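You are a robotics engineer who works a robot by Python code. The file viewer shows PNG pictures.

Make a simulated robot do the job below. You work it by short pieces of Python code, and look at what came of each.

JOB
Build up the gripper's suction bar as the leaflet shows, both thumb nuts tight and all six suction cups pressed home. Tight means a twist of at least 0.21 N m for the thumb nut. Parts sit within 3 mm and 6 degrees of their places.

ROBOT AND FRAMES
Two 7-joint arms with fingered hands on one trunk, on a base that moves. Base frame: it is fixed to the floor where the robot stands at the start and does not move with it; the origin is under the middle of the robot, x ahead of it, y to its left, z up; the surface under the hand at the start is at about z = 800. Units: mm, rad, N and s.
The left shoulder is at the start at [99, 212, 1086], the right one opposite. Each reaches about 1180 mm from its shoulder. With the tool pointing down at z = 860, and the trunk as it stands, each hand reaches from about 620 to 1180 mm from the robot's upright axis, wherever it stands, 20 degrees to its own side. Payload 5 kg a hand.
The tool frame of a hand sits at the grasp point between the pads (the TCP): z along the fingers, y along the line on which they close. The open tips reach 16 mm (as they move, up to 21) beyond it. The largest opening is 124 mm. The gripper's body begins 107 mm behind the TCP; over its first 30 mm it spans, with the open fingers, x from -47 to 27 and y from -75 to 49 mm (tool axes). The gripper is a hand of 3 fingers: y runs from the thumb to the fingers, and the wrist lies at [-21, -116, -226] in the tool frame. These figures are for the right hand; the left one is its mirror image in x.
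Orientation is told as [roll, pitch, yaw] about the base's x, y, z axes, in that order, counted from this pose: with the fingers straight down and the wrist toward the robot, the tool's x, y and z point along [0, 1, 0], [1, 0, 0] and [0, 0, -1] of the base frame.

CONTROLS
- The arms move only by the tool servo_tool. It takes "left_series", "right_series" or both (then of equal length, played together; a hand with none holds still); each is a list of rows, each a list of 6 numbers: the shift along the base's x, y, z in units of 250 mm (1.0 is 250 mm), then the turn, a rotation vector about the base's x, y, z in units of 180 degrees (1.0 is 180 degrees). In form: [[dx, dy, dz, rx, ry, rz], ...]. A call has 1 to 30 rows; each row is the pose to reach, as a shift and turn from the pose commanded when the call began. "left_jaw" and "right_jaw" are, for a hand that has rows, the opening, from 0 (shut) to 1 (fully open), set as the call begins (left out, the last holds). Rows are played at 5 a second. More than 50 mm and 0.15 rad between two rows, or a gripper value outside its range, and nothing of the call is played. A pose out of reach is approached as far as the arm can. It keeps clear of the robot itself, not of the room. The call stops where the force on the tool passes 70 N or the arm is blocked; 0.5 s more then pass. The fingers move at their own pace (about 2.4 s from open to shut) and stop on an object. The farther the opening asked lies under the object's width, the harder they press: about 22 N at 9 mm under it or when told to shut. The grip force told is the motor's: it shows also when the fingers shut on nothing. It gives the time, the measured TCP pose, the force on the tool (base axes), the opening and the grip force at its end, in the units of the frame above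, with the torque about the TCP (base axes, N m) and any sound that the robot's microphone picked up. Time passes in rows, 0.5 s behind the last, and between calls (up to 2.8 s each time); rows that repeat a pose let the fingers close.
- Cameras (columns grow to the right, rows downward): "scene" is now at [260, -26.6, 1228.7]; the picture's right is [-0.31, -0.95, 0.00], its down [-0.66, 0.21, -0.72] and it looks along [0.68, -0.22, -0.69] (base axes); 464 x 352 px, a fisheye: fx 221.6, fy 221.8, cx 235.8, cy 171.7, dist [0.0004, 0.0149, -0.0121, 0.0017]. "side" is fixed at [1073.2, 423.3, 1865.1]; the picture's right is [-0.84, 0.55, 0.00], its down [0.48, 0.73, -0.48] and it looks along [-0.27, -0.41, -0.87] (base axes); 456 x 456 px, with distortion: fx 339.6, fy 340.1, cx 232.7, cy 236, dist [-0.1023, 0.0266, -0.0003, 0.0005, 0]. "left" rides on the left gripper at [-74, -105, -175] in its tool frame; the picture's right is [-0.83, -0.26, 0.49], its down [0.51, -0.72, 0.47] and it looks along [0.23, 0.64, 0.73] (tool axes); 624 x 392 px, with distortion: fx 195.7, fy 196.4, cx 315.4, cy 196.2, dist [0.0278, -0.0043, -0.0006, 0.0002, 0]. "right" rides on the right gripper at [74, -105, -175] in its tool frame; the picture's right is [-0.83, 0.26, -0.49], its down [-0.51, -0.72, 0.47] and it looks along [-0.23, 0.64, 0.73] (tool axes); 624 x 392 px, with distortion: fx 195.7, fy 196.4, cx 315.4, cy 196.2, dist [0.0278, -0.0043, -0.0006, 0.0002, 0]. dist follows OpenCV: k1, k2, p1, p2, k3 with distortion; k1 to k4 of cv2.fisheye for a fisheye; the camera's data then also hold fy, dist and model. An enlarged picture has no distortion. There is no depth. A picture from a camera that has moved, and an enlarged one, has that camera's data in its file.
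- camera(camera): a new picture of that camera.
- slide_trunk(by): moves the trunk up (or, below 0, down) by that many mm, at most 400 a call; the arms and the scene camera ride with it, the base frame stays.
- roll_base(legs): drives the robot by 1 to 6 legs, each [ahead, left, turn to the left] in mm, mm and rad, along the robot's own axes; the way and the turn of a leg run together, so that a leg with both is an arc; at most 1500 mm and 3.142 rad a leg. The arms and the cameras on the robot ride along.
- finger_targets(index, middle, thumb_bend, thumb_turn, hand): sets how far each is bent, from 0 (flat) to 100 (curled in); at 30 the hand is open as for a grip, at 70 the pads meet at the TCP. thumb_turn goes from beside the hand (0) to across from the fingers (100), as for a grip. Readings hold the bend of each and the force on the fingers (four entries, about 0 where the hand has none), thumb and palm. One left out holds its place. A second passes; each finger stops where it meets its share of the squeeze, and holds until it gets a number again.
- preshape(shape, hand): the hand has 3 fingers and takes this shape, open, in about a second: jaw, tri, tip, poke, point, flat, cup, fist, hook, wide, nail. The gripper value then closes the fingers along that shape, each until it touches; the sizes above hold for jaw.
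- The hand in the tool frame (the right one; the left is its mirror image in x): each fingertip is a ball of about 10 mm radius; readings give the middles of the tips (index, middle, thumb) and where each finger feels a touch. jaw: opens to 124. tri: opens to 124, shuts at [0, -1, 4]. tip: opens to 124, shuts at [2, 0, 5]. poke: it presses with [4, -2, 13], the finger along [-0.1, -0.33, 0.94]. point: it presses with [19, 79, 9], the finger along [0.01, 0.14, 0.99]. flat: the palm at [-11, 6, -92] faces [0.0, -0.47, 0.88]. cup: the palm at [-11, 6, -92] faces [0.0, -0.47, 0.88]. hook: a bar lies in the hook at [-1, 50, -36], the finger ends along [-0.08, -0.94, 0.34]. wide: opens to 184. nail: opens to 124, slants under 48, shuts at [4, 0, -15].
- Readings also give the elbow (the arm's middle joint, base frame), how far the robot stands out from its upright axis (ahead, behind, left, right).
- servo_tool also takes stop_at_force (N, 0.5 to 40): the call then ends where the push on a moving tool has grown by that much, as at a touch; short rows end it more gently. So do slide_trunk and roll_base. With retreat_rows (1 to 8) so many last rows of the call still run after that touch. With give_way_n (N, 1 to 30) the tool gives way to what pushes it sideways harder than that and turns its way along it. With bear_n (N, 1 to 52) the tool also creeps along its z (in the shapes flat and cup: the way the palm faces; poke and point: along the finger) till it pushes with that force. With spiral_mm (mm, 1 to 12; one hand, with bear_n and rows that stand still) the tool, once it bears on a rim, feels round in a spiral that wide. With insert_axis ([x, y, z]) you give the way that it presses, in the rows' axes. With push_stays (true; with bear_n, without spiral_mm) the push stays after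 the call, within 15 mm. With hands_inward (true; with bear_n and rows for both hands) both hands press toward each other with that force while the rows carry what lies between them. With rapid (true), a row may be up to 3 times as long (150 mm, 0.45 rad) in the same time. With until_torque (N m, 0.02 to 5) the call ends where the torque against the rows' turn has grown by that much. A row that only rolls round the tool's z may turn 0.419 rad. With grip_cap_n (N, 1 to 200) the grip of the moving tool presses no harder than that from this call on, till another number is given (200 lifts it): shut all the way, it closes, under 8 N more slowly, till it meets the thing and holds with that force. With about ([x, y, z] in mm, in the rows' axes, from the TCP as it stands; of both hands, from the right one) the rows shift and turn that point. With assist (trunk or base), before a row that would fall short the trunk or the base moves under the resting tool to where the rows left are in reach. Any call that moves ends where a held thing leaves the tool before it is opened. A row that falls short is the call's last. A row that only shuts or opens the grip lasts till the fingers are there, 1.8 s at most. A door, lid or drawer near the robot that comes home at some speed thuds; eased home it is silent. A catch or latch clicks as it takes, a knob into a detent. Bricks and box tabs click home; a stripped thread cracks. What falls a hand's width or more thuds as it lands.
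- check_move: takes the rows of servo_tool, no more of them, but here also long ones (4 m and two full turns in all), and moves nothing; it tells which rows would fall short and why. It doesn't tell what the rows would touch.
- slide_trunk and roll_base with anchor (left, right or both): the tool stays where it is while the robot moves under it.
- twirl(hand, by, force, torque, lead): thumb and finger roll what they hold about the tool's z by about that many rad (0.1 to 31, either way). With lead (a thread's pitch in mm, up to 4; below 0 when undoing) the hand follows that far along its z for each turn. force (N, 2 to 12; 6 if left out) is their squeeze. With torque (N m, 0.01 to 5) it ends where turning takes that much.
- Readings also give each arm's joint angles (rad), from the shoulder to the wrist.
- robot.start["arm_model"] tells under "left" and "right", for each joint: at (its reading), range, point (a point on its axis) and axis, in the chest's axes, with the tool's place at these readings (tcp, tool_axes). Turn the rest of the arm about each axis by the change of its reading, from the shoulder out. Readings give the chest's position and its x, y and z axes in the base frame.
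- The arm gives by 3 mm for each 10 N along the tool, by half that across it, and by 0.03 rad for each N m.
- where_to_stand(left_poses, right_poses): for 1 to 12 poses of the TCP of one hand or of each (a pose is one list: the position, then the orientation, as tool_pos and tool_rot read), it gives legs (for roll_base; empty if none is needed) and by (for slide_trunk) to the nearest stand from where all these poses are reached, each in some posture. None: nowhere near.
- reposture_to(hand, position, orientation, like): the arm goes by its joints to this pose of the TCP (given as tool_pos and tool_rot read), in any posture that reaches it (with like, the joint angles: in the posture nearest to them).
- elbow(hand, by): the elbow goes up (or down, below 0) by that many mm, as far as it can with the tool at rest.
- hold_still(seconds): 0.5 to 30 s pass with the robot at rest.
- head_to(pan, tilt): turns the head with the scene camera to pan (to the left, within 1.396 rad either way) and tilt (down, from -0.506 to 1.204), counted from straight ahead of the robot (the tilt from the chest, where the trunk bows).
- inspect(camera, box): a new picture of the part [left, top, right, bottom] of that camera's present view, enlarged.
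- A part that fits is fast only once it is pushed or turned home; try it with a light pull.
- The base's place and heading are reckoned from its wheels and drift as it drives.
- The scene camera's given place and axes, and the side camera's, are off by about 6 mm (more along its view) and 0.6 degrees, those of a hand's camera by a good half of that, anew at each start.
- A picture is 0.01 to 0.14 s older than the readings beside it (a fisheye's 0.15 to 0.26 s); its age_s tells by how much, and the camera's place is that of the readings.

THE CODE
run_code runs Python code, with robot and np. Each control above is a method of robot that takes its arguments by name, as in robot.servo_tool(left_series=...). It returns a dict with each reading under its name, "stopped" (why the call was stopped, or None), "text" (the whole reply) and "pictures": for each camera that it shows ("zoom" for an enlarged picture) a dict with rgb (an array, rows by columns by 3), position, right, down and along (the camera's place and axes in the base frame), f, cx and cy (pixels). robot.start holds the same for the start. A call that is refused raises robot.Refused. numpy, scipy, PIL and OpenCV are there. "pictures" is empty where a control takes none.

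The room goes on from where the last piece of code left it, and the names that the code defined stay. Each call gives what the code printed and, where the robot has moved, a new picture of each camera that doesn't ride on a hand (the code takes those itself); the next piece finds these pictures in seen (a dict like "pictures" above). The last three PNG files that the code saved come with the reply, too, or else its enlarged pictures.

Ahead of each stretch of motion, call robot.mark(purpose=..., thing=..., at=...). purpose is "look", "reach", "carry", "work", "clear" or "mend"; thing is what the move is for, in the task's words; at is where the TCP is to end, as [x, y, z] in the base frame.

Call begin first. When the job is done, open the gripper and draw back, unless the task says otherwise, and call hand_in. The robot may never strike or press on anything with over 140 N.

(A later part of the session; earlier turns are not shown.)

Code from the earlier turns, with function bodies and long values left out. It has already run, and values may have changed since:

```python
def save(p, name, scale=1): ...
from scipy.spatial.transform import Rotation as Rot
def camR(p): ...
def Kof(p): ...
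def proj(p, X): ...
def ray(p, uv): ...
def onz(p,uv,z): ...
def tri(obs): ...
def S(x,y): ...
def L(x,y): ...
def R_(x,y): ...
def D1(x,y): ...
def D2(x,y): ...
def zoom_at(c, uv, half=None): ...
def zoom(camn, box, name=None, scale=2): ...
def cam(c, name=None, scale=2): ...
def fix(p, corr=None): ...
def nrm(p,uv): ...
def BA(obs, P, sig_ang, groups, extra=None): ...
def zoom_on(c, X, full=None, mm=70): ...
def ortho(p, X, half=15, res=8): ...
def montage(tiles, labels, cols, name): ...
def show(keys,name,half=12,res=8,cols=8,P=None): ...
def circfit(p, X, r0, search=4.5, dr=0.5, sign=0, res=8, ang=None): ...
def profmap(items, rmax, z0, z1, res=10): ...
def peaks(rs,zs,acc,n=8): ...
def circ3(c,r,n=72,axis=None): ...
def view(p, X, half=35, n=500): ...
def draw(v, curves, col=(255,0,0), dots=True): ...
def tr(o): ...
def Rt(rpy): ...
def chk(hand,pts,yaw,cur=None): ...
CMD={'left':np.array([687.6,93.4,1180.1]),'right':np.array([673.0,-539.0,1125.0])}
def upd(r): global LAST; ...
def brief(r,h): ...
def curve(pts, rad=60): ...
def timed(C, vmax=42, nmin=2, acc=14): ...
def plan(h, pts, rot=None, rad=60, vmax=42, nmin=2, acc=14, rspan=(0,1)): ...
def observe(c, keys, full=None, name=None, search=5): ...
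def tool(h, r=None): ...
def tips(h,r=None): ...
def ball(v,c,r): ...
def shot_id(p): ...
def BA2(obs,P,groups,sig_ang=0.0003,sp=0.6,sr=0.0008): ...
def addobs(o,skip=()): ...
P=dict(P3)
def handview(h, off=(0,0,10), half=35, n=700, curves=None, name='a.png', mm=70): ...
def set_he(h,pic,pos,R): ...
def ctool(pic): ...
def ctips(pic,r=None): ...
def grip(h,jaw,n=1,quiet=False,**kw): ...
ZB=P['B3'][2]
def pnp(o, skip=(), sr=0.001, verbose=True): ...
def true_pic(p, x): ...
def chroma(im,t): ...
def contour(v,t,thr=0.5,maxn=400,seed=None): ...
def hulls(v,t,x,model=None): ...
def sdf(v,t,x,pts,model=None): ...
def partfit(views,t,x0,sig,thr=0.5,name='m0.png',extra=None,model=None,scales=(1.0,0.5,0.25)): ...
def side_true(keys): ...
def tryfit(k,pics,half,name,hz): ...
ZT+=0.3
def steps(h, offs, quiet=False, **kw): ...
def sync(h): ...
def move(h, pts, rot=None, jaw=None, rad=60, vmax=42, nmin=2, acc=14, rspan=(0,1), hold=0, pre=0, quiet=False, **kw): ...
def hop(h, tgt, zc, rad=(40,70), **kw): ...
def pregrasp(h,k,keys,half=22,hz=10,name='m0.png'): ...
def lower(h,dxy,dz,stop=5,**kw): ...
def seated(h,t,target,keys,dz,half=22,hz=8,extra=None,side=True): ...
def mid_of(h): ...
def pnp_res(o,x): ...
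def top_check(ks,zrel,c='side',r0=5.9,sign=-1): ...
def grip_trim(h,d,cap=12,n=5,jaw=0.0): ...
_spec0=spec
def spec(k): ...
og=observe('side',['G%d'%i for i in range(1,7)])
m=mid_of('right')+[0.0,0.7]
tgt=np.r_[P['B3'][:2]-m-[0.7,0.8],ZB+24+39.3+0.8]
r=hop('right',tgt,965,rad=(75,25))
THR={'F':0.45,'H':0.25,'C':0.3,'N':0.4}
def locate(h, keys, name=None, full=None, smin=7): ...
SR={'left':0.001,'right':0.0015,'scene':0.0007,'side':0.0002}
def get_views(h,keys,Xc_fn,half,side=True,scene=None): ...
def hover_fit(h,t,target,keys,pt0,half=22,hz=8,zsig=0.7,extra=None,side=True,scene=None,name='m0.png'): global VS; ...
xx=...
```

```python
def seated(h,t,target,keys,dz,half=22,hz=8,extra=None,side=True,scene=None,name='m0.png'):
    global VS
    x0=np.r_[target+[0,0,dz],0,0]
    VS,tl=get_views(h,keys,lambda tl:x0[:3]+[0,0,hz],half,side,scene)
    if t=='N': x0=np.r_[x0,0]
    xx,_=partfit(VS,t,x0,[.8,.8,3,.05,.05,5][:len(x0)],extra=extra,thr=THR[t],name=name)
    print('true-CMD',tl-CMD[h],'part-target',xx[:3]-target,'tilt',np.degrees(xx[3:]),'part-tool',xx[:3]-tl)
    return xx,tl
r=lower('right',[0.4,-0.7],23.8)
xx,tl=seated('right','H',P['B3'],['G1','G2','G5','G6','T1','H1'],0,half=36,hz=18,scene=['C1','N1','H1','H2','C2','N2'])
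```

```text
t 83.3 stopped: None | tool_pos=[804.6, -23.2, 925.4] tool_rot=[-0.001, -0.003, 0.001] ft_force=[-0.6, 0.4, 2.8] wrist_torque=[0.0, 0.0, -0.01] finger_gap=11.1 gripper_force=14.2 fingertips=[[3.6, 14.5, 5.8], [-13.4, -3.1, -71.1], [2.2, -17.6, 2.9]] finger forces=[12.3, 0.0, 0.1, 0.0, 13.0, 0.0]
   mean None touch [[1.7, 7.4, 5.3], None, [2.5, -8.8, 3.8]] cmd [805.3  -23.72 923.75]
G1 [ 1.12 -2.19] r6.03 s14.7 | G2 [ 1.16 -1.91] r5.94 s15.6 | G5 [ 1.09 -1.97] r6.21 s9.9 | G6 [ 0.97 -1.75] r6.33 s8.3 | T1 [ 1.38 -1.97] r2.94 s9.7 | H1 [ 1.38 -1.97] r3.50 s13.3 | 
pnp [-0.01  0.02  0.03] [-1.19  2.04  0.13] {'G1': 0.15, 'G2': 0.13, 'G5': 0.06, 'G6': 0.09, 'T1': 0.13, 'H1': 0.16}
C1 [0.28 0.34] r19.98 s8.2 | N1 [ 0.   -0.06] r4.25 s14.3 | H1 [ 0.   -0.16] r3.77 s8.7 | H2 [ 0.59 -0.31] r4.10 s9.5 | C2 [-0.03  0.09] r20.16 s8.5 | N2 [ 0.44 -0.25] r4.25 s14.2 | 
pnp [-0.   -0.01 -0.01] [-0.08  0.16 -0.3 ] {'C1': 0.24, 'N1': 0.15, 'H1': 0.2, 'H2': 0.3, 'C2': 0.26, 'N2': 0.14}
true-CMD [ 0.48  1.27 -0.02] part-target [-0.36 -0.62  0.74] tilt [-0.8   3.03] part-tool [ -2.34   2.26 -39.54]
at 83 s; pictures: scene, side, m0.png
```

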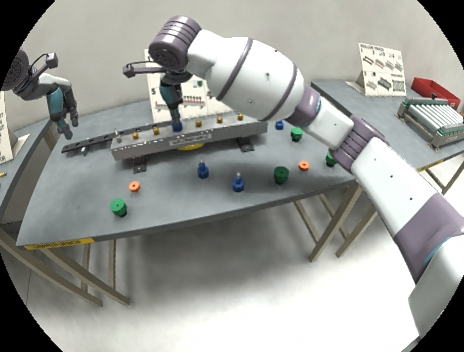

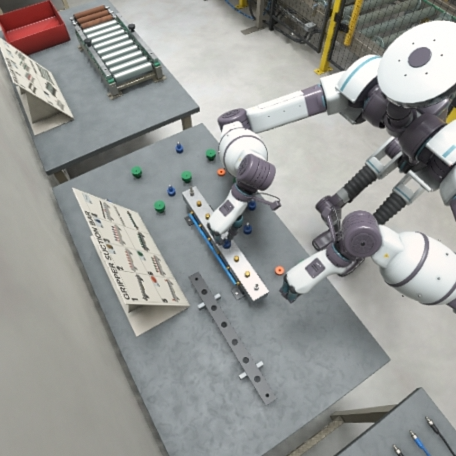

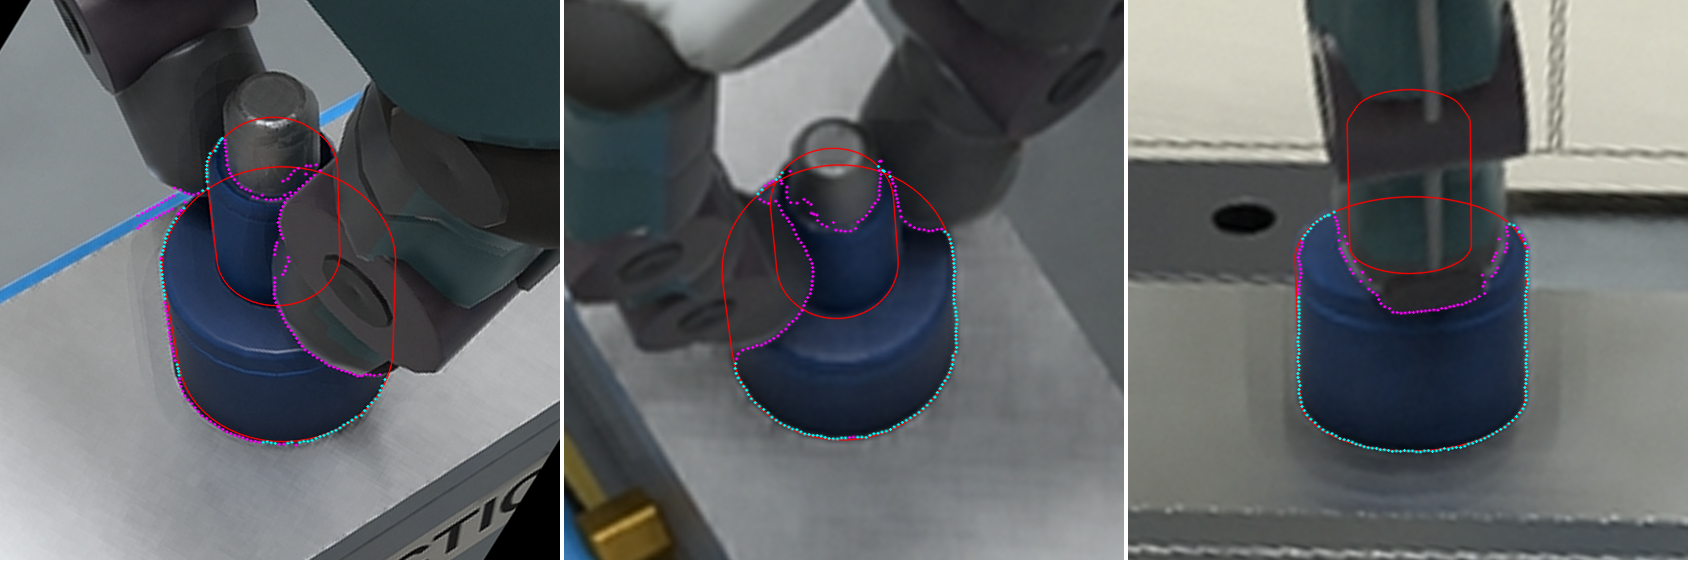

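```python
def pregrasp(h,k,keys,half=22,hz=10,name='m0.png'):
    full=cam(h); o,x=locate(h,keys,full=full)
    X0=np.r_[P[k][:2],ZT]; z=true_pic(zoom_on(h,X0+[0,0,hz],full,mm=2*half+20),x); tl=ctool(z)[0]
    v=view(z,X0+[0,0,hz],half*1.5,600); tp=ctips(z)
    x0=np.r_[X0,0,0] if k[0]!='N' else np.r_[X0,0,0,0]
    xx,_=partfit([v],k[0],x0,[3,3,.05,.003,.003,5][:len(x0)],name=name,extra=[ball(v,tp[0],10),ball(v,tp[2],10)],thr=THR[k[0]])
    print('true-CMD',tl-CMD[h],'part-map',xx[:3]-X0,'part-tool',xx[:3]-tl); return xx[:3]-tl
tgt=np.r_[P['H5'][:2]+[0.0,-2.0],ZT+40.7]
robot.mark(purpose='reach',thing='blue holder',at=list(tgt))
r=hop('right',tgt,975,rad=(28,60),jaw=0.25,pre=1)
pt=pregrasp('right','H5',['C6','C4','H6','T2','G6','C5'],half=30,hz=25,name='a.png')
ZK=P['H1'][2]-ZT
top_check(['B3'],ZK,r0=3.7)
```

```text
rows 16 dt 4.6 t 87.9 stopped: None | tool_pos=[837.8, -368.3, 840.1] tool_rot=[-0.001, -0.002, 0.001] ft_force=[0.0, -0.7, -0.2] wrist_torque=[-0.03, 0.06, 0.01] finger_gap=31.5 gripper_force=0.0 fingertips=[[1.0, 25.8, 5.4], [-11.7, -5.5, -56.7], [-0.2, -26.5, 2.6]] finger forces=[0.0, 0.1, 0.0, 0.0, 0.0, 0.0]
C6 [ 1.59 -2.34] r19.95 s13.2 | C4 [ 1.41 -2.62] r20.01 s11.4 | H6 [5.34 5.22] r3.77 s1.0 | T2 [ 1.5  -2.22] r2.97 s10.6 | G6 [ 1.09 -2.75] r6.21 s11.5 | C5 [ 1.59 -2.56] r19.77 s3.5 | 
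pnp [ 0.07  0.01 -0.04] [-1.34  2.29 -0.03] {'C6': 0.1, 'C4': 0.07, 'T2': 0.17, 'G6': 0.27}
true-CMD [ 1.9   0.14 -0.86] part-map [-0.22  0.39  0.  ] part-tool [ -2.12   2.25 -39.84]
B3 [ 0.47 -1.09] 14.9 |
at 88 s; pictures: scene, side, a.png, b.png
```

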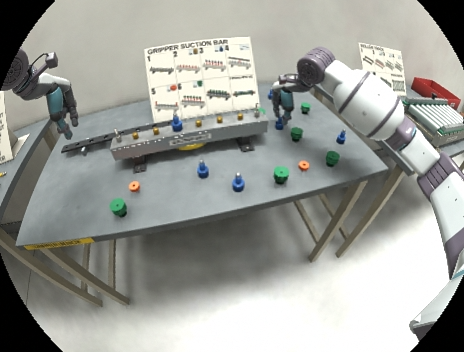

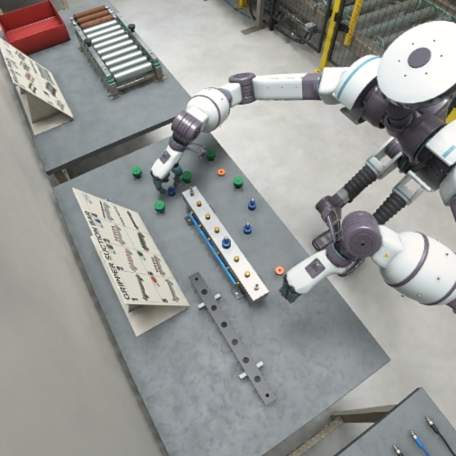

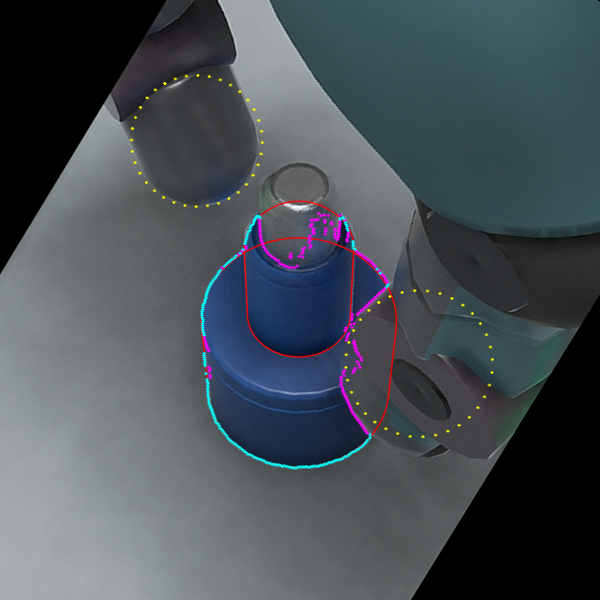

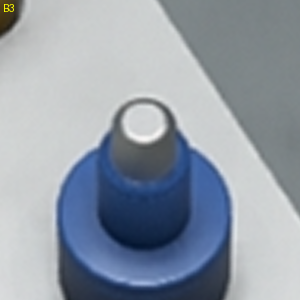

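```python
def holder_hover(h,i,keys,zc,rad,ptz=-39.7,side=True,scene=None,rot=None,off=(0.6,1.0)):
    sg=1 if h=='right' else -1
    m=mid_of(h)+[-0.2,sg*0.9]; B=P['B%d'%i]; G=P['G%d'%i]
    tgt=np.r_[G[:2]-m-np.array(off),ZB+23-ptz+0.8]
    robot.mark(purpose='carry',thing='blue holder',at=list(tgt-[0,0,23]))
    r=hop(h,tgt,zc,rad=rad,rot=rot)
    xx,tl=hover_fit(h,'H',B,keys,np.r_[mid_of(h)+[-0.2,sg*0.9],ptz],half=36,hz=18,extra=[circ3(G,6.05),circ3(B,8.65)],side=side,scene=scene)
    ax=Rot.from_rotvec([xx[3],xx[4],0]).apply([0,0,1])
    aim=(G[:2]+B[:2])/2; d=aim-(xx[:2]+ax[:2]*6); print('correction',d,'G-B',(G-B)[:2])
    return d,xx[2]-ZB-14.7*np.hypot(*ax[:2])
r=grip('right',0.0,grip_cap_n=14)
assert 9<r['right_finger_gap']<17 and r['right_gripper_force']>8
d,dz=holder_hover('right',4,['G1','G2','G6','T1','T2','H1'],985,(75,35),scene=['C1','N1','H1','H2','C2','N2'])
print(d,dz)
```

```text
t 89.6 stopped: None | tool_pos=[837.7, -368.2, 840.2] tool_rot=[-0.001, -0.002, 0.001] ft_force=[0.2, 0.8, 0.5] wrist_torque=[0.0, -0.02, -0.03] finger_gap=11.8 gripper_force=13.9 fingertips=[[4.3, 13.3, 5.0], [-12.0, -4.8, -65.2], [-1.1, -16.7, 3.0]] finger forces=[12.2, 0.1, 0.0, 0.0, 12.2, 0.0]
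rows 14 dt 3.3 t 92.9 stopped: None | tool_pos=[803.0, -85.0, 946.4] tool_rot=[-0.001, -0.002, 0.001] ft_force=[-0.1, 0.7, 0.4] wrist_torque=[0.01, -0.04, 0.01] finger_gap=11.3 gripper_force=13.8 fingertips=[[2.4, 13.1, 4.9], [-11.8, -2.9, -71.0], [1.1, -17.5, 2.6]] finger forces=[12.8, 0.0, 0.1, 0.1, 12.7, 0.1]
G1 [ 0.97 -1.44] r6.15 s13.3 | G2 [ 1.03 -1.28] r6.00 s15.4 | G6 [ 1.   -1.47] r6.21 s11.3 | T1 [ 1.28 -1.  ] r2.94 s9.2 | T2 [ 1.28 -0.94] r2.94 s8.9 | H1 [ 1.09 -1.34] r3.41 s19.1 | 
pnp [-0.04 -0.03 -0.03] [-1.18  1.55 -0.09] {'G1': 0.17, 'G2': 0.06, 'G6': 0.24, 'T1': 0.19, 'T2': 0.24, 'H1': 0.02}
C1 [0.38 0.75] r19.98 s8.3 | N1 [0.09 0.34] r4.22 s14.5 | H1 [0.16 0.22] r3.80 s9.3 | H2 [0.38 0.22] r3.86 s11.3 | C2 [0.16 0.28] r20.10 s7.1 | N2 [0.28 0.09] r4.28 s12.9 | 
pnp [-0.   -0.01 -0.  ] [-0.02 -0.33 -0.4 ] {'C1': 0.21, 'N1': 0.15, 'H1': 0.14, 'H2': 0.1, 'C2': 0.09, 'N2': 0.05}
true-CMD [ 0.77  0.43 -1.16] part-target [-0.8  -1.15 22.65] tilt [-0.1   2.98] part-tool [ -2.97   2.26 -39.69]
correction [0.54 0.97] G-B [ 0.09 -0.34]
[0.54 0.97] 21.88541741541949
at 93 s; pictures: scene, side, m0.png
```

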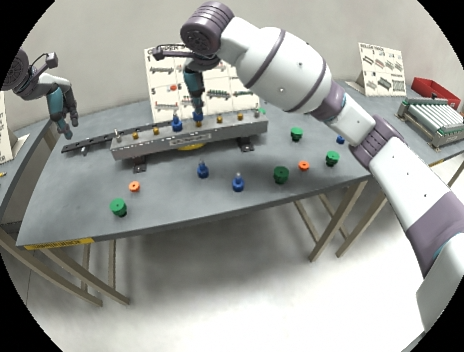

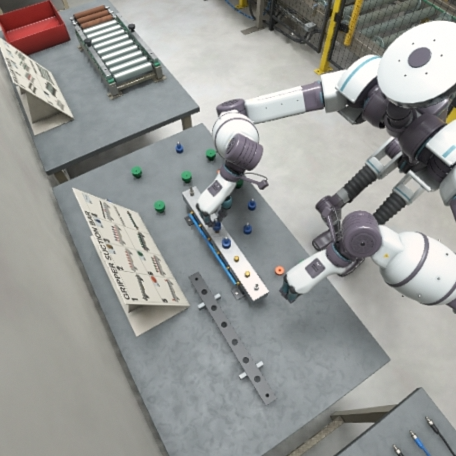

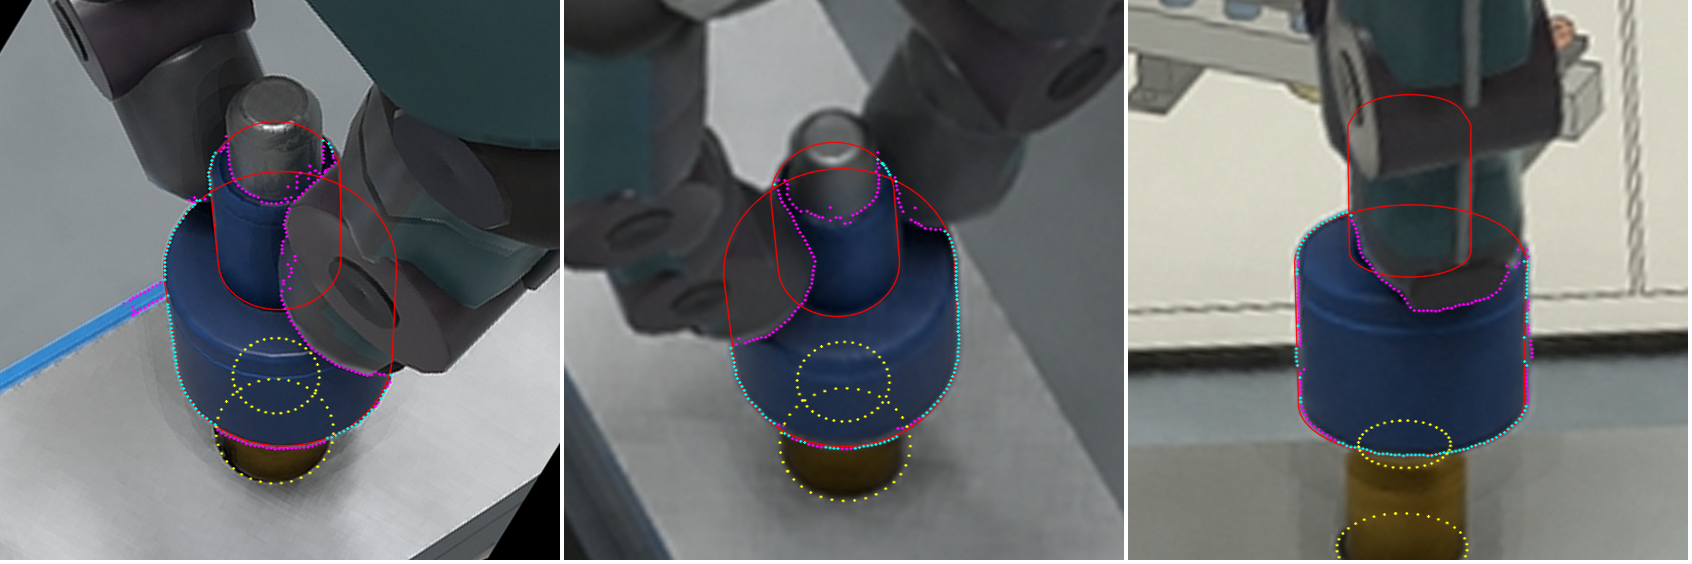

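```python
r=lower('right',d,dz)
xx,tl=seated('right','H',P['B4'],['G1','G2','G6','T1','T2','H1'],0,half=36,hz=18)
assert xx[2]-ZB<1.8 and np.linalg.norm((xx[:3]-P['B4'])[:2])<1.6
tgt=np.r_[P['H4'][:2]+[-0.5,-1.5],ZT+40.9]
robot.mark(purpose='reach',thing='blue holder',at=list(tgt))
r=hop('right',tgt,972,rad=(28,70),jaw=0.25,pre=1)
pt=pregrasp('right','H4',['C3','N2','C4','C5','C6'],half=30,hz=25,name='a.png')
top_check(['B3','B4'],ZK,r0=3.7)
```

```text
t 94.8 stopped: None | tool_pos=[803.1, -85.1, 925.7] tool_rot=[-0.001, -0.002, 0.001] ft_force=[0.5, -0.3, -0.6] wrist_torque=[-0.02, 0.0, 0.0] finger_gap=11.3 gripper_force=13.8 fingertips=[[2.4, 13.1, 4.9], [-11.8, -2.9, -71.0], [1.1, -17.5, 2.6]] finger forces=[12.7, 0.0, 0.0, 0.0, 12.7, 0.0]
   mean None touch [[1.9, 7.1, 5.8], None, [2.3, -8.6, 2.3]] cmd [803.92 -84.53 925.06]
G1 [ 2.31 -1.28] r6.21 s13.1 | G2 [ 2.44 -1.31] r6.06 s14.7 | G6 [ 2.62 -3.47] r6.30 s10.4 | T1 [ 2.69 -0.34] r2.97 s8.6 | T2 [ 3.12 -3.84] r2.97 s8.3 | H1 [ 1.94 -2.16] r3.44 s19.0 | 
pnp [ 0.04  0.   -0.05] [-1.86  1.68 -1.34] {'G1': 0.23, 'G2': 0.14, 'G6': 0.26, 'T1': 0.16, 'T2': 0.21, 'H1': 0.09}
true-CMD [ 0.67  1.06 -0.92] part-target [-0.28  0.46  0.95] tilt [-0.25  2.55] part-tool [ -2.87   2.27 -39.74]
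rows 19 dt 5.3 t 100.1 stopped: None | tool_pos=[704.0, -548.0, 839.3] tool_rot=[-0.001, -0.002, 0.001] ft_force=[0.0, -0.2, 0.1] wrist_torque=[0.0, 0.02, 0.02] finger_gap=31.1 gripper_force=0.0 fingertips=[[1.1, 25.7, 4.7], [-12.9, -3.9, -56.9], [-1.1, -26.4, 2.7]] finger forces=[0.0, 0.1, 0.0, 0.0, 0.0, 0.0]
C3 [-0.06 -1.22] r19.98 s12.4 | C4 [-0.19 -1.09] r19.92 s13.8 | C5 [-0.44 -0.72] r19.92 s12.1 | C6 [-1.   -1.19] r19.86 s14.3 | 
pnp [ 0.03 -0.04 -0.07] [-0.14  1.07  0.14] {'C3': 0.05, 'C4': 0.1, 'C5': 0.01, 'C6': 0.08}
true-CMD [ 1.14 -1.13 -1.82] part-map [-0.15  0.15  0.01] part-tool [ -0.79   2.78 -39.07]
B3 [ 0.44 -1.09] 15.0 | B4 [ 0.16 -0.44] 14.1 |
at 100 s; pictures: scene, side, m0.png, a.png, b.png
```

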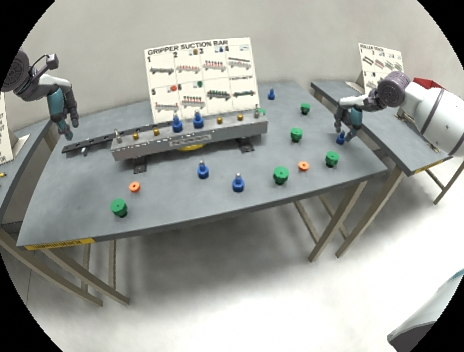

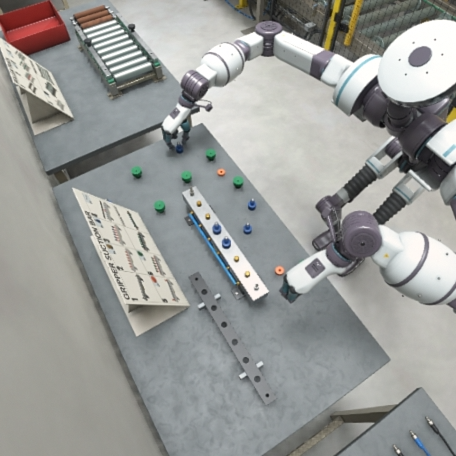

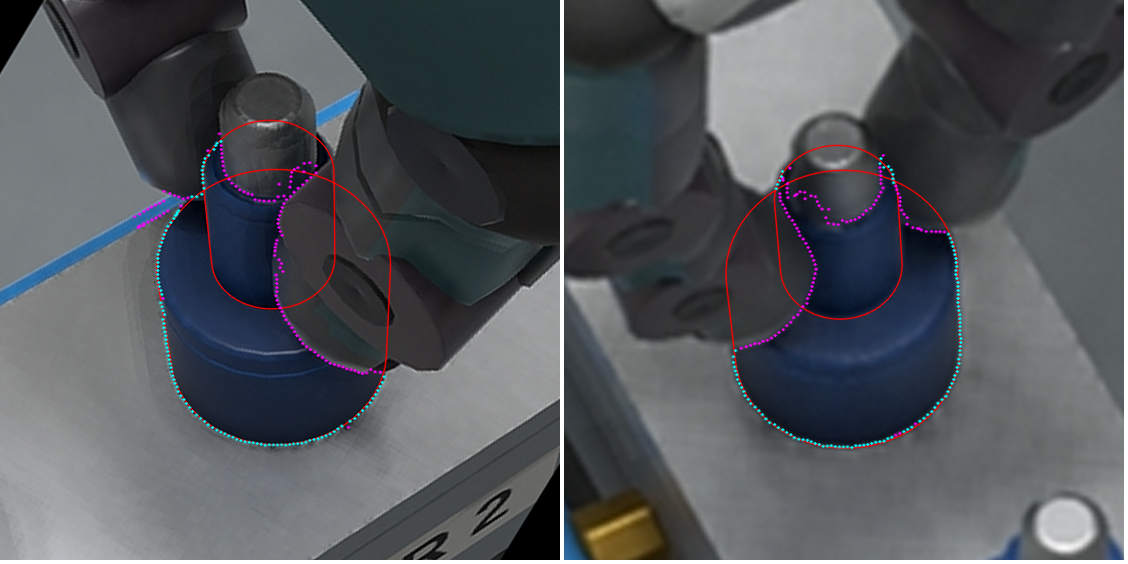

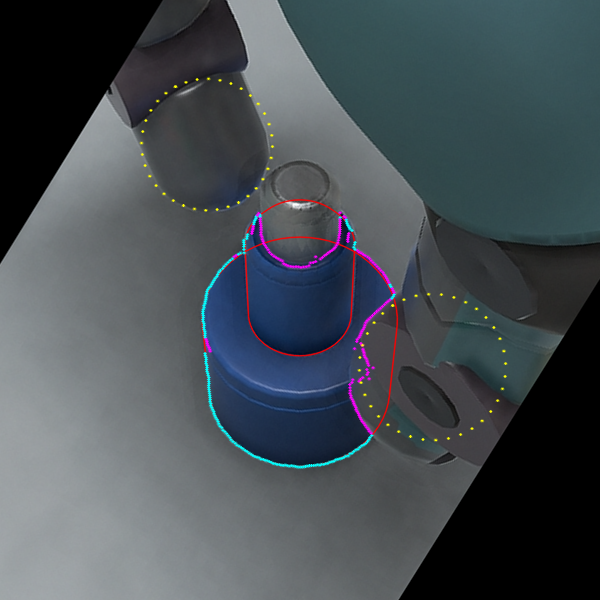

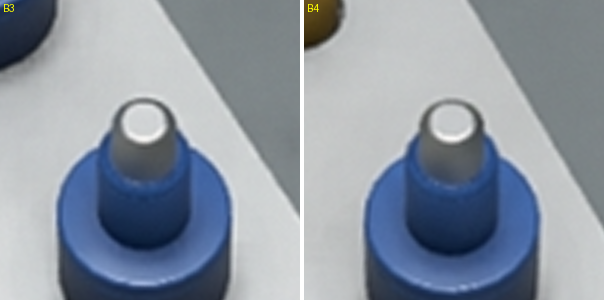

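```python
def reg_K(ii):
    for i in ii: P['K%d'%i]=P['B%d'%i]+[0,0,ZK]
    o=observe('side',['K%d'%i for i in ii])
    for k,f in o.items():
        if f['s']>7: P[k]=f['X']
reg_K([3,4])
r=grip('right',0.0,grip_cap_n=14)
assert 9<r['right_finger_gap']<17 and r['right_gripper_force']>8
d,dz=holder_hover('right',5,['G1','G2','K3','K4','T2','H1'],985,(75,35),ptz=-39.3,scene=['C1','N1','H1','H2','C2','N2'],off=(0.2,0.6))
print(d,dz)
```

```text
K3 [ 0.47 -1.12] r3.74 s15.0 | K4 [ 0.16 -0.44] r3.71 s14.1 | 
t 101.4 stopped: None | tool_pos=[704.1, -548.0, 839.3] tool_rot=[-0.001, -0.002, 0.001] ft_force=[0.3, -0.1, -0.2] wrist_torque=[-0.04, -0.02, 0.01] finger_gap=13.6 gripper_force=14.3 fingertips=[[2.3, 12.9, 4.8], [-13.3, -5.7, -60.8], [-0.4, -18.2, 3.5]] finger forces=[9.7, 0.1, 0.1, 0.1, 9.8, 0.0]
rows 17 dt 3.9 t 105.3 stopped: None | tool_pos=[802.6, -146.4, 947.6] tool_rot=[-0.001, -0.002, 0.001] ft_force=[0.0, -1.3, -0.1] wrist_torque=[0.0, 0.0, -0.01] finger_gap=12.6 gripper_force=13.8 fingertips=[[2.3, 12.9, 4.8], [-13.7, -3.2, -71.4], [-0.4, -18.2, 3.5]] finger forces=[12.1, 0.0, 0.1, 0.0, 12.1, 0.0]
G1 [ 1.31 -2.25] r6.21 s12.1 | G2 [ 1.28 -2.03] r6.12 s13.3 | K3 [ 2.03 -1.16] r3.71 s16.1 | K4 [ 2.16 -1.59] r3.56 s16.2 | T2 [ 1.56 -1.84] r2.94 s9.0 | H1 [ 1.53 -1.97] r3.53 s19.8 | 
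pnp [ 0.05  0.   -0.01] [-1.5   1.73  0.24] {'G1': 0.05, 'G2': 0.06, 'T2': 0.03, 'H1': 0.01}
C1 [0.34 0.75] r20.01 s8.0 | N1 [0.06 0.31] r4.25 s14.5 | H1 [0.16 0.22] r3.77 s11.3 | H2 [0.34 0.19] r3.80 s12.2 | C2 [0.47 0.22] r19.98 s6.1 | N2 [ 0.31 -0.06] r4.25 s10.9 | 
pnp [ 0.01 -0.02 -0.01] [-0.03 -0.38 -0.47] {'C1': 0.22, 'N1': 0.17, 'H1': 0.16, 'H2': 0.04, 'C2': 0.19, 'N2': 0.07}
true-CMD [ 0.91  0.85 -0.9 ] part-target [ 1.68  0.9  23.32] tilt [-0.19  0.34] part-tool [ -2.07   2.65 -38.87]
correction [-1.62 -0.99] G-B [ 0.19 -0.16]
[-1.62 -0.99] 23.220473373089504
at 105 s; pictures: scene, side, m0.png
```

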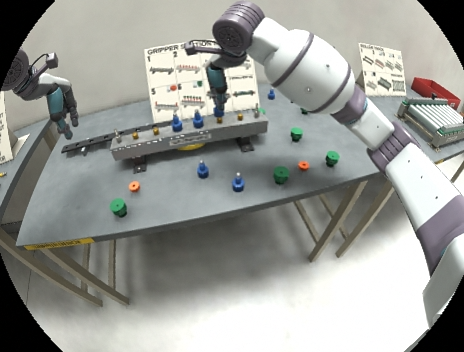

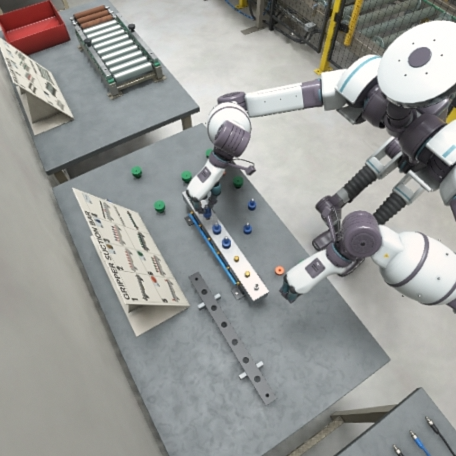

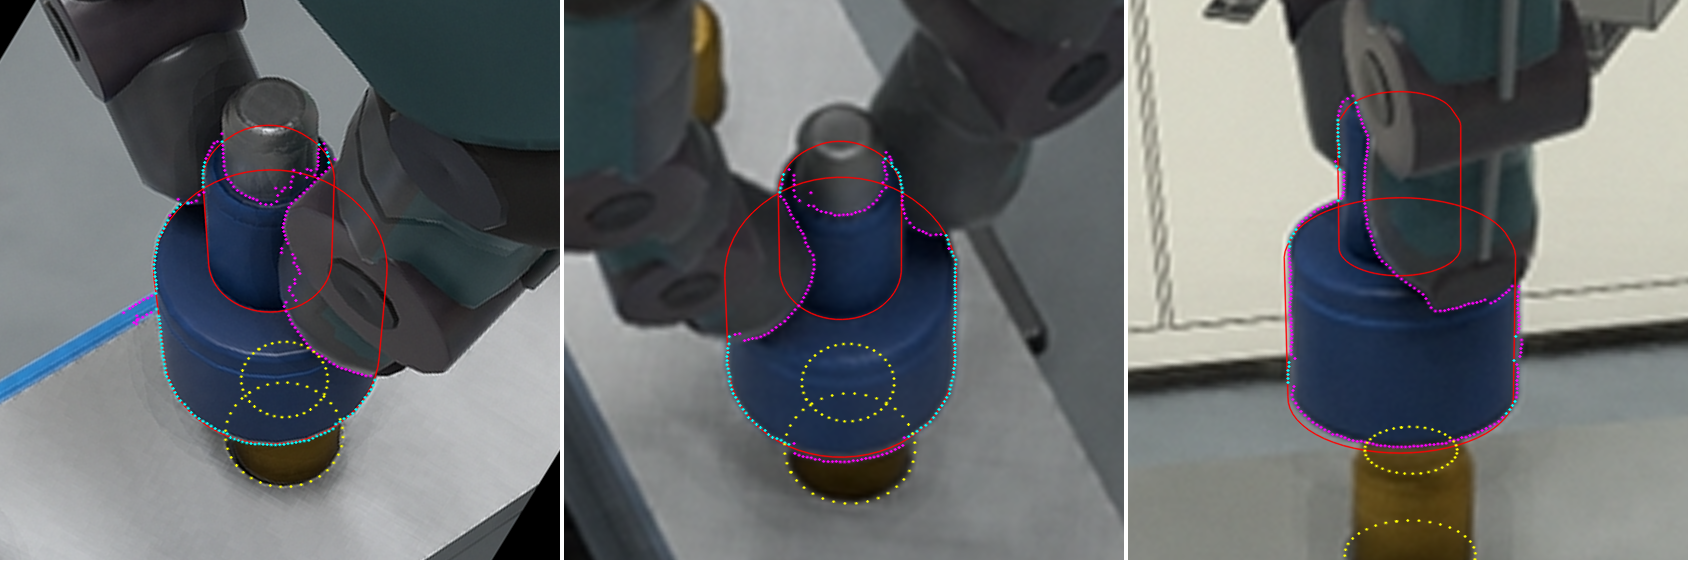

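```python
ZK+=0.8; reg_K([3,4])
r=lower('right',d,dz-0.7)
xx,tl=seated('right','H',P['B5'],['G1','G2','K3','K4','T2','H1'],0.8,half=36,hz=18)
assert xx[2]-ZB<1.9 and np.linalg.norm((xx[:3]-P['B5'])[:2])<1.6
tgt=np.r_[P['H6'][:2]+[-0.8,-1.8],ZT+40.9]
robot.mark(purpose='reach',thing='blue holder',at=list(tgt))
c0=CMD['right'].copy()
pts=[[c0[0],c0[1],972],[960,-425,960],[tgt[0],tgt[1],930],tgt]
rows,X,_=plan('right',pts,rad=[28,90,50]); print(robot.check_move(right_series=rows.tolist())['text'])
r=move('right',pts,rad=[28,90,50],jaw=0.25,pre=1)
pt=pregrasp('right','H6',['C6','C5'],half=30,hz=25,name='a.png')
top_check(['B3','B4','B5'],ZK,r0=3.7)
```

```text
K3 [ 0.69 -0.72] r3.74 s14.7 | K4 [0.38 0.  ] r3.71 s13.6 | 
t 107.4 stopped: None | tool_pos=[801.4, -146.6, 924.4] tool_rot=[-0.001, -0.002, 0.001] ft_force=[0.3, 0.4, 0.2] wrist_torque=[0.0, 0.01, -0.01] finger_gap=13.1 gripper_force=14.3 fingertips=[[2.3, 12.9, 4.8], [-12.9, -2.0, -70.5], [0.3, -17.2, 2.6]] finger forces=[12.7, 0.1, 0.1, 0.0, 12.7, 0.0]
   mean None touch [[2.0, 6.8, 4.4], None, [0.8, -9.2, 2.0]] cmd [ 801.36 -147.39  924.02]
G1 [ 2.28 -1.22] r6.24 s11.2 | G2 [ 2.12 -1.12] r6.21 s12.8 | K3 [ 2.5  -1.03] r3.74 s15.1 | K4 [ 2.5  -1.53] r3.71 s16.2 | T2 [ 2.69 -2.38] r2.97 s8.9 | H1 [ 2.   -1.56] r3.50 s20.5 | 
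pnp [ 0.08 -0.01 -0.02] [-2.08  1.21 -0.65] {'G1': 0.15, 'G2': 0.15, 'K3': 0.18, 'K4': 0.1, 'T2': 0.03, 'H1': 0.04}
true-CMD [ 1.02  0.7  -0.64] part-target [-0.06  0.01  1.52] tilt [0.01 1.1 ] part-tool [ -2.3    2.91 -38.42]
every row is in reach
right fingertips at the last pose, as now bent (base frame): [[1080.0, -439.0, 835.0], [1065.0, -455.0, 911.0], [1050.0, -442.0, 837.0]]
rows 17 dt 4.8 t 112.2 stopped: None | tool_pos=[1068.3, -441.2, 839.1] tool_rot=[-0.001, -0.002, 0.001] ft_force=[-1.1, -0.8, -0.2] wrist_torque=[0.01, -0.01, 0.01] finger_gap=33.2 gripper_force=0.0 fingertips=[[2.0, 24.8, 4.9], [-12.7, -3.9, -56.9], [0.2, -26.3, 3.3]] finger forces=[0.1, 0.1, 0.1, 0.0, 0.0, 0.0]

Traceback (most recent call last):
  File "code53", line 12, in <module>
    pt=pregrasp('right','H6',['C6','C5'],half=30,hz=25,name='a.png')
  File "code49", line 3, in pregrasp
    full=cam(h); o,x=locate(h,keys,full=full)
                     ~~~~~~^^^^^^^^^^^^^^^^^^
  File "code47", line 6, in locate
    x=pnp(o,verbose=False,sr=SR[h]); e=pnp_res(o,x); k=max(e,key=e.get)
  File "code23", line 3, in pnp
    ks=[k for k in o if k not in skip]; q=fix(o[ks[0]]['p']); c0=q['position']
                                                ~~^^^
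IndexError: list index out of range
at 112 s; pictures: scene, side, m0.png
```

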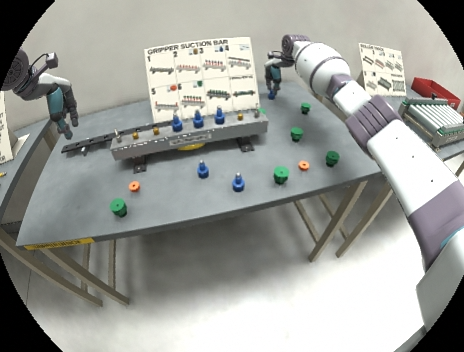

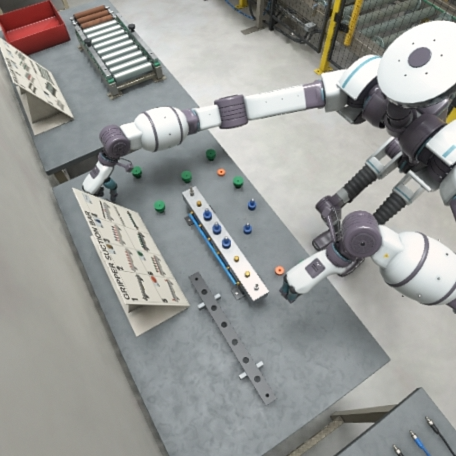

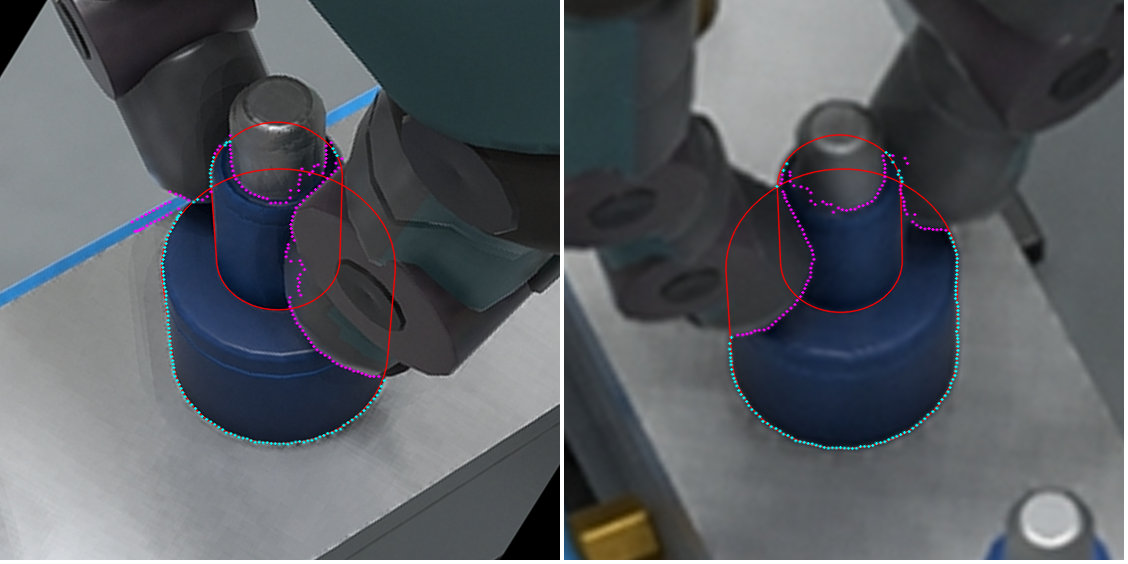

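```python
def pregrasp_cmd(h,k,bias,half=30,hz=25,name='a.png'):
    full=cam(h); x=np.r_[0,0,0,CMD[h]+bias-ctool(full)[0]]
    X0=np.r_[P[k][:2],ZT]; z=true_pic(zoom_on(h,X0+[0,0,hz],full,mm=2*half+20),x); tl=ctool(z)[0]
    v=view(z,X0+[0,0,hz],half*1.5,600); tp=ctips(z)
    x0=np.r_[X0,0,0] if k[0]!='N' else np.r_[X0,0,0,0]
    xx,_=partfit([v],k[0],x0,[3,3,.05,.003,.003,5][:len(x0)],name=name,extra=[ball(v,tp[0],10),ball(v,tp[2],10)],thr=THR[k[0]])
    print('part-map',xx[:3]-X0,'part-tool',xx[:3]-tl); return xx[:3]-tl
pt=pregrasp_cmd('right','H6',np.array([1.7,-0.4,-1.4]))
top_check(['B3','B4','B5'],ZK,r0=3.7)
```

```text
part-map [-0.92 -0.06  0.01] part-tool [ -1.82   2.14 -39.49]
B3 [ 0.66 -0.72] 15.0 | B4 [0.38 0.  ] 14.1 | B5 [ 0.5  -0.44] 13.1 |
at 112 s; pictures: a.png, b.png
```

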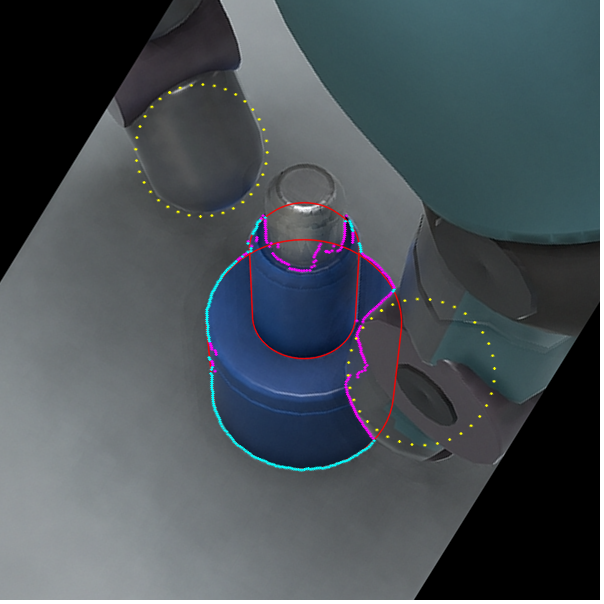

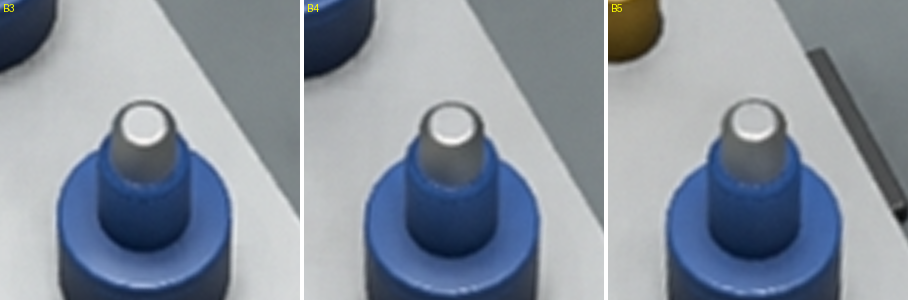

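```python
def holder_hover(h,i,keys,zc,rad,ptz=-39.7,side=True,scene=None,rot=None,off=(0.6,1.0),via=None):
    sg=1 if h=='right' else -1
    m=mid_of(h)+[-0.2,sg*0.9]; B=P['B%d'%i]; G=P['G%d'%i]
    tgt=np.r_[G[:2]-m-np.array(off),ZB+23-ptz+0.8]
    robot.mark(purpose='carry',thing='blue holder',at=list(tgt-[0,0,23]))
    if via is None: r=hop(h,tgt,zc,rad=rad,rot=rot)
    else: r=move(h,list(via)+[[tgt[0],tgt[1],zc],tgt],rad=list(rad),rot=rot)
    xx,tl=hover_fit(h,'H',B,keys,np.r_[mid_of(h)+[-0.2,sg*0.9],ptz],half=36,hz=18,extra=[circ3(G,6.05),circ3(B,8.65)],side=side,scene=scene)
    ax=Rot.from_rotvec([xx[3],xx[4],0]).apply([0,0,1])
    aim=(G[:2]+B[:2])/2; d=aim-(xx[:2]+ax[:2]*10); print('correction',d,'G-B',(G-B)[:2])
    return d,xx[2]-ZB-14.7*np.hypot(*ax[:2])-0.3
reg_K([5])
r=grip('right',0.0,grip_cap_n=14)
assert 9<r['right_finger_gap']<17 and r['right_gripper_force']>8
c0=CMD['right'].copy()
d,dz=holder_hover('right',6,['G1','G2','K3','K4','K5','H1','C4'],988,(50,90,32),ptz=-39.4,scene=['C1','N1','H1','H2','C2','N2'],off=(0.9,0.8),via=[[c0[0],c0[1],930],[960,-425,975]])
print(d,dz)
```

```text
K5 [ 0.5  -0.44] r3.68 s13.1 | 
t 113.7 stopped: None | tool_pos=[1068.3, -441.2, 839.2] tool_rot=[-0.001, -0.002, 0.001] ft_force=[-0.2, -0.4, 0.9] wrist_torque=[-0.03, -0.02, -0.05] finger_gap=15.0 gripper_force=14.8 fingertips=[[2.6, 13.0, 5.6], [-12.0, -3.2, -60.0], [0.3, -16.6, 2.9]] finger forces=[10.2, 0.0, 0.1, 0.0, 10.2, 0.0]
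rows 15 dt 3.4 t 117.1 stopped: None | tool_pos=[797.4, -210.4, 945.6] tool_rot=[-0.003, -0.002, 0.001] ft_force=[1.0, 0.5, 0.1] wrist_torque=[-0.03, -0.03, 0.01] finger_gap=13.5 gripper_force=14.1 fingertips=[[2.6, 13.0, 5.6], [-12.7, -2.4, -70.8], [0.3, -16.6, 2.9]] finger forces=[11.3, 0.0, 0.1, 0.0, 11.3, 0.0]
G2 [-0.16 -1.5 ] r6.21 s11.7 | K3 [-0.09 -1.34] r3.74 s14.1 | K4 [-0.19 -1.44] r3.68 s16.0 | K5 [-0.12 -1.69] r3.62 s17.0 | H1 [-0.09 -1.38] r3.62 s18.5 | C4 [-0.19 -1.12] r19.92 s13.3 | 
pnp [-0.04  0.01  0.  ] [0.17 1.62 0.07] {'G2': 0.09, 'K3': 0.11, 'K4': 0.06, 'K5': 0.21, 'H1': 0.06, 'C4': 0.05}
C1 [0.34 0.5 ] r20.01 s8.0 | N1 [0.16 0.16] r4.25 s14.4 | H1 [ 0.16 -0.03] r3.77 s11.7 | H2 [ 0.22 -0.03] r3.77 s12.7 | C2 [ 0.34 -0.06] r20.01 s7.7 | N2 [ 0.28 -0.28] r4.13 s9.6 | 
pnp [ 0.   -0.01 -0.  ] [ 0.08 -0.12 -0.48] {'C1': 0.18, 'N1': 0.1, 'H1': 0.15, 'H2': 0.03, 'C2': 0.13, 'N2': 0.05}
true-CMD [ 0.36  0.48 -1.99] part-target [-0.63 -0.82 21.55] tilt [-0.28  1.3 ] part-tool [ -1.96   1.86 -39.65]
correction [0.34 0.77] G-B [-0.12  0.  ]
[0.34 0.77] 20.919383677541333
at 117 s; pictures: scene, side, m0.png
```

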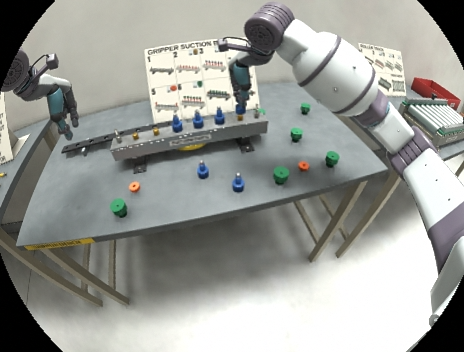

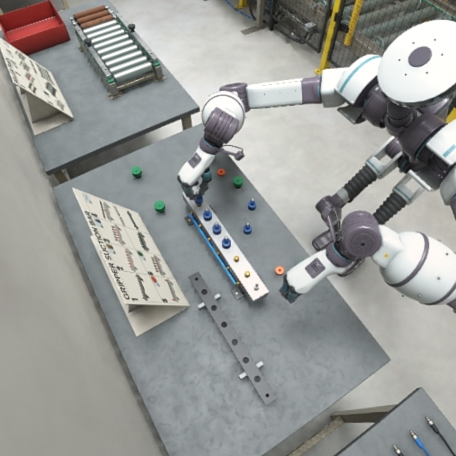

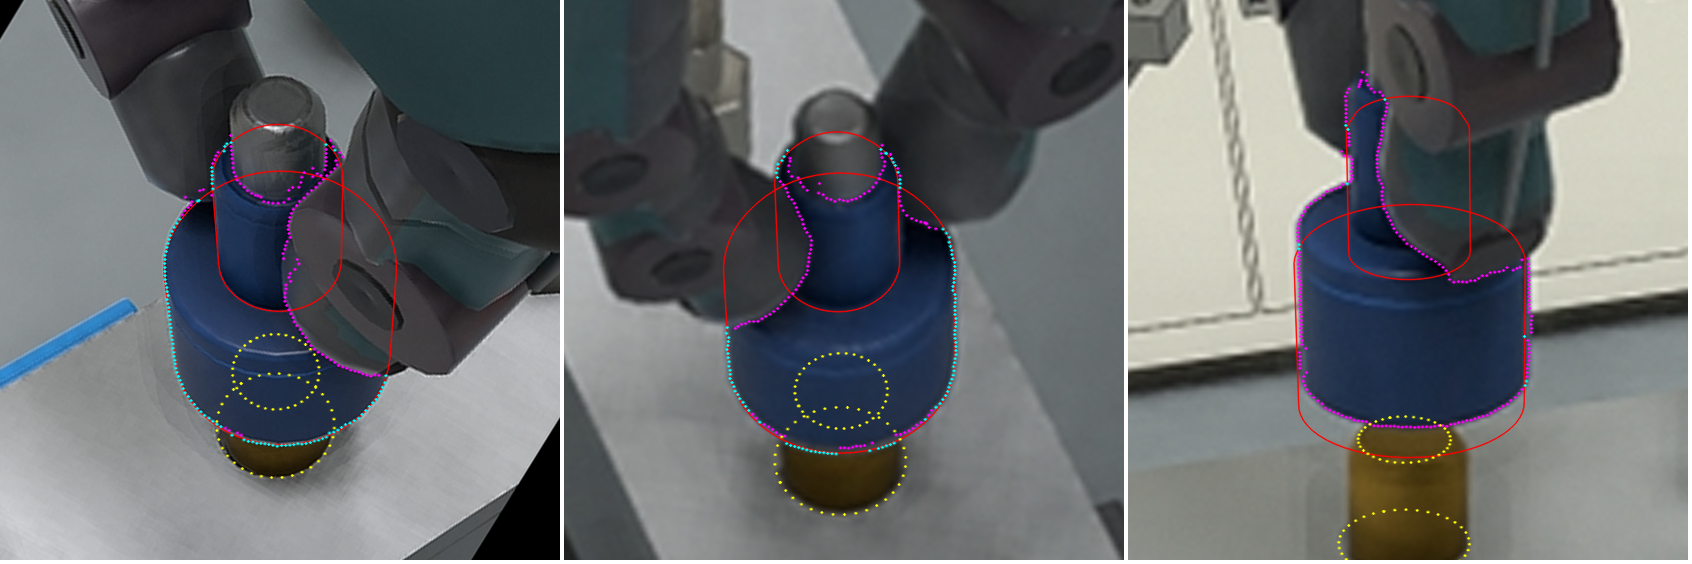

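```python
def holder_fit(h,i,keys,ptz,side=True,scene=None):
    sg=1 if h=='right' else -1; B=P['B%d'%i]; G=P['G%d'%i]
    xx,tl=hover_fit(h,'H',B,keys,np.r_[mid_of(h)+[-0.2,sg*0.9],ptz],half=36,hz=18,extra=[circ3(G,6.05),circ3(B,8.65)],side=side,scene=scene)
    ax=Rot.from_rotvec([xx[3],xx[4],0]).apply([0,0,1])
    aim=(G[:2]+B[:2])/2; d=aim-(xx[:2]+ax[:2]*10); print('correction',d,'G-B',(G-B)[:2])
    return d,xx[2]-ZB-14.7*np.hypot(*ax[:2])-0.3
d,dz=holder_fit('right',6,['G2','K3','K4','K5','H1','C4'],-39.4,scene=['C1','N1','H1','H2','C2','N2']); print(d,dz)
```

```text
G2 [-0.19 -1.5 ] r6.21 s11.9 | K3 [-0.09 -1.34] r3.74 s14.2 | K4 [-0.19 -1.44] r3.68 s16.0 | K5 [-0.12 -1.69] r3.62 s16.9 | H1 [-0.09 -1.34] r3.59 s18.6 | C4 [-0.19 -1.12] r19.92 s12.6 | 
pnp [-0.04  0.01  0.  ] [0.16 1.61 0.07] {'G2': 0.1, 'K3': 0.1, 'K4': 0.05, 'K5': 0.22, 'H1': 0.08, 'C4': 0.04}
C1 [0.34 0.5 ] r20.01 s8.0 | N1 [0.16 0.16] r4.25 s14.4 | H1 [ 0.16 -0.03] r3.77 s11.6 | H2 [ 0.22 -0.06] r3.80 s12.6 | C2 [ 0.34 -0.03] r19.98 s7.7 | N2 [ 0.25 -0.28] r4.13 s9.6 | 
pnp [ 0.   -0.01 -0.  ] [ 0.08 -0.1  -0.48] {'C1': 0.18, 'N1': 0.1, 'H1': 0.14, 'H2': 0.05, 'C2': 0.16, 'N2': 0.05}
true-CMD [ 0.36  0.47 -1.98] part-target [-0.63 -0.81 21.57] tilt [-0.18  1.37] part-tool [ -1.97   1.87 -39.64]
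correction [0.33 0.78] G-B [-0.12  0.  ]
[0.33 0.78] 20.9236816008406
at 117 s; pictures: m0.png
```

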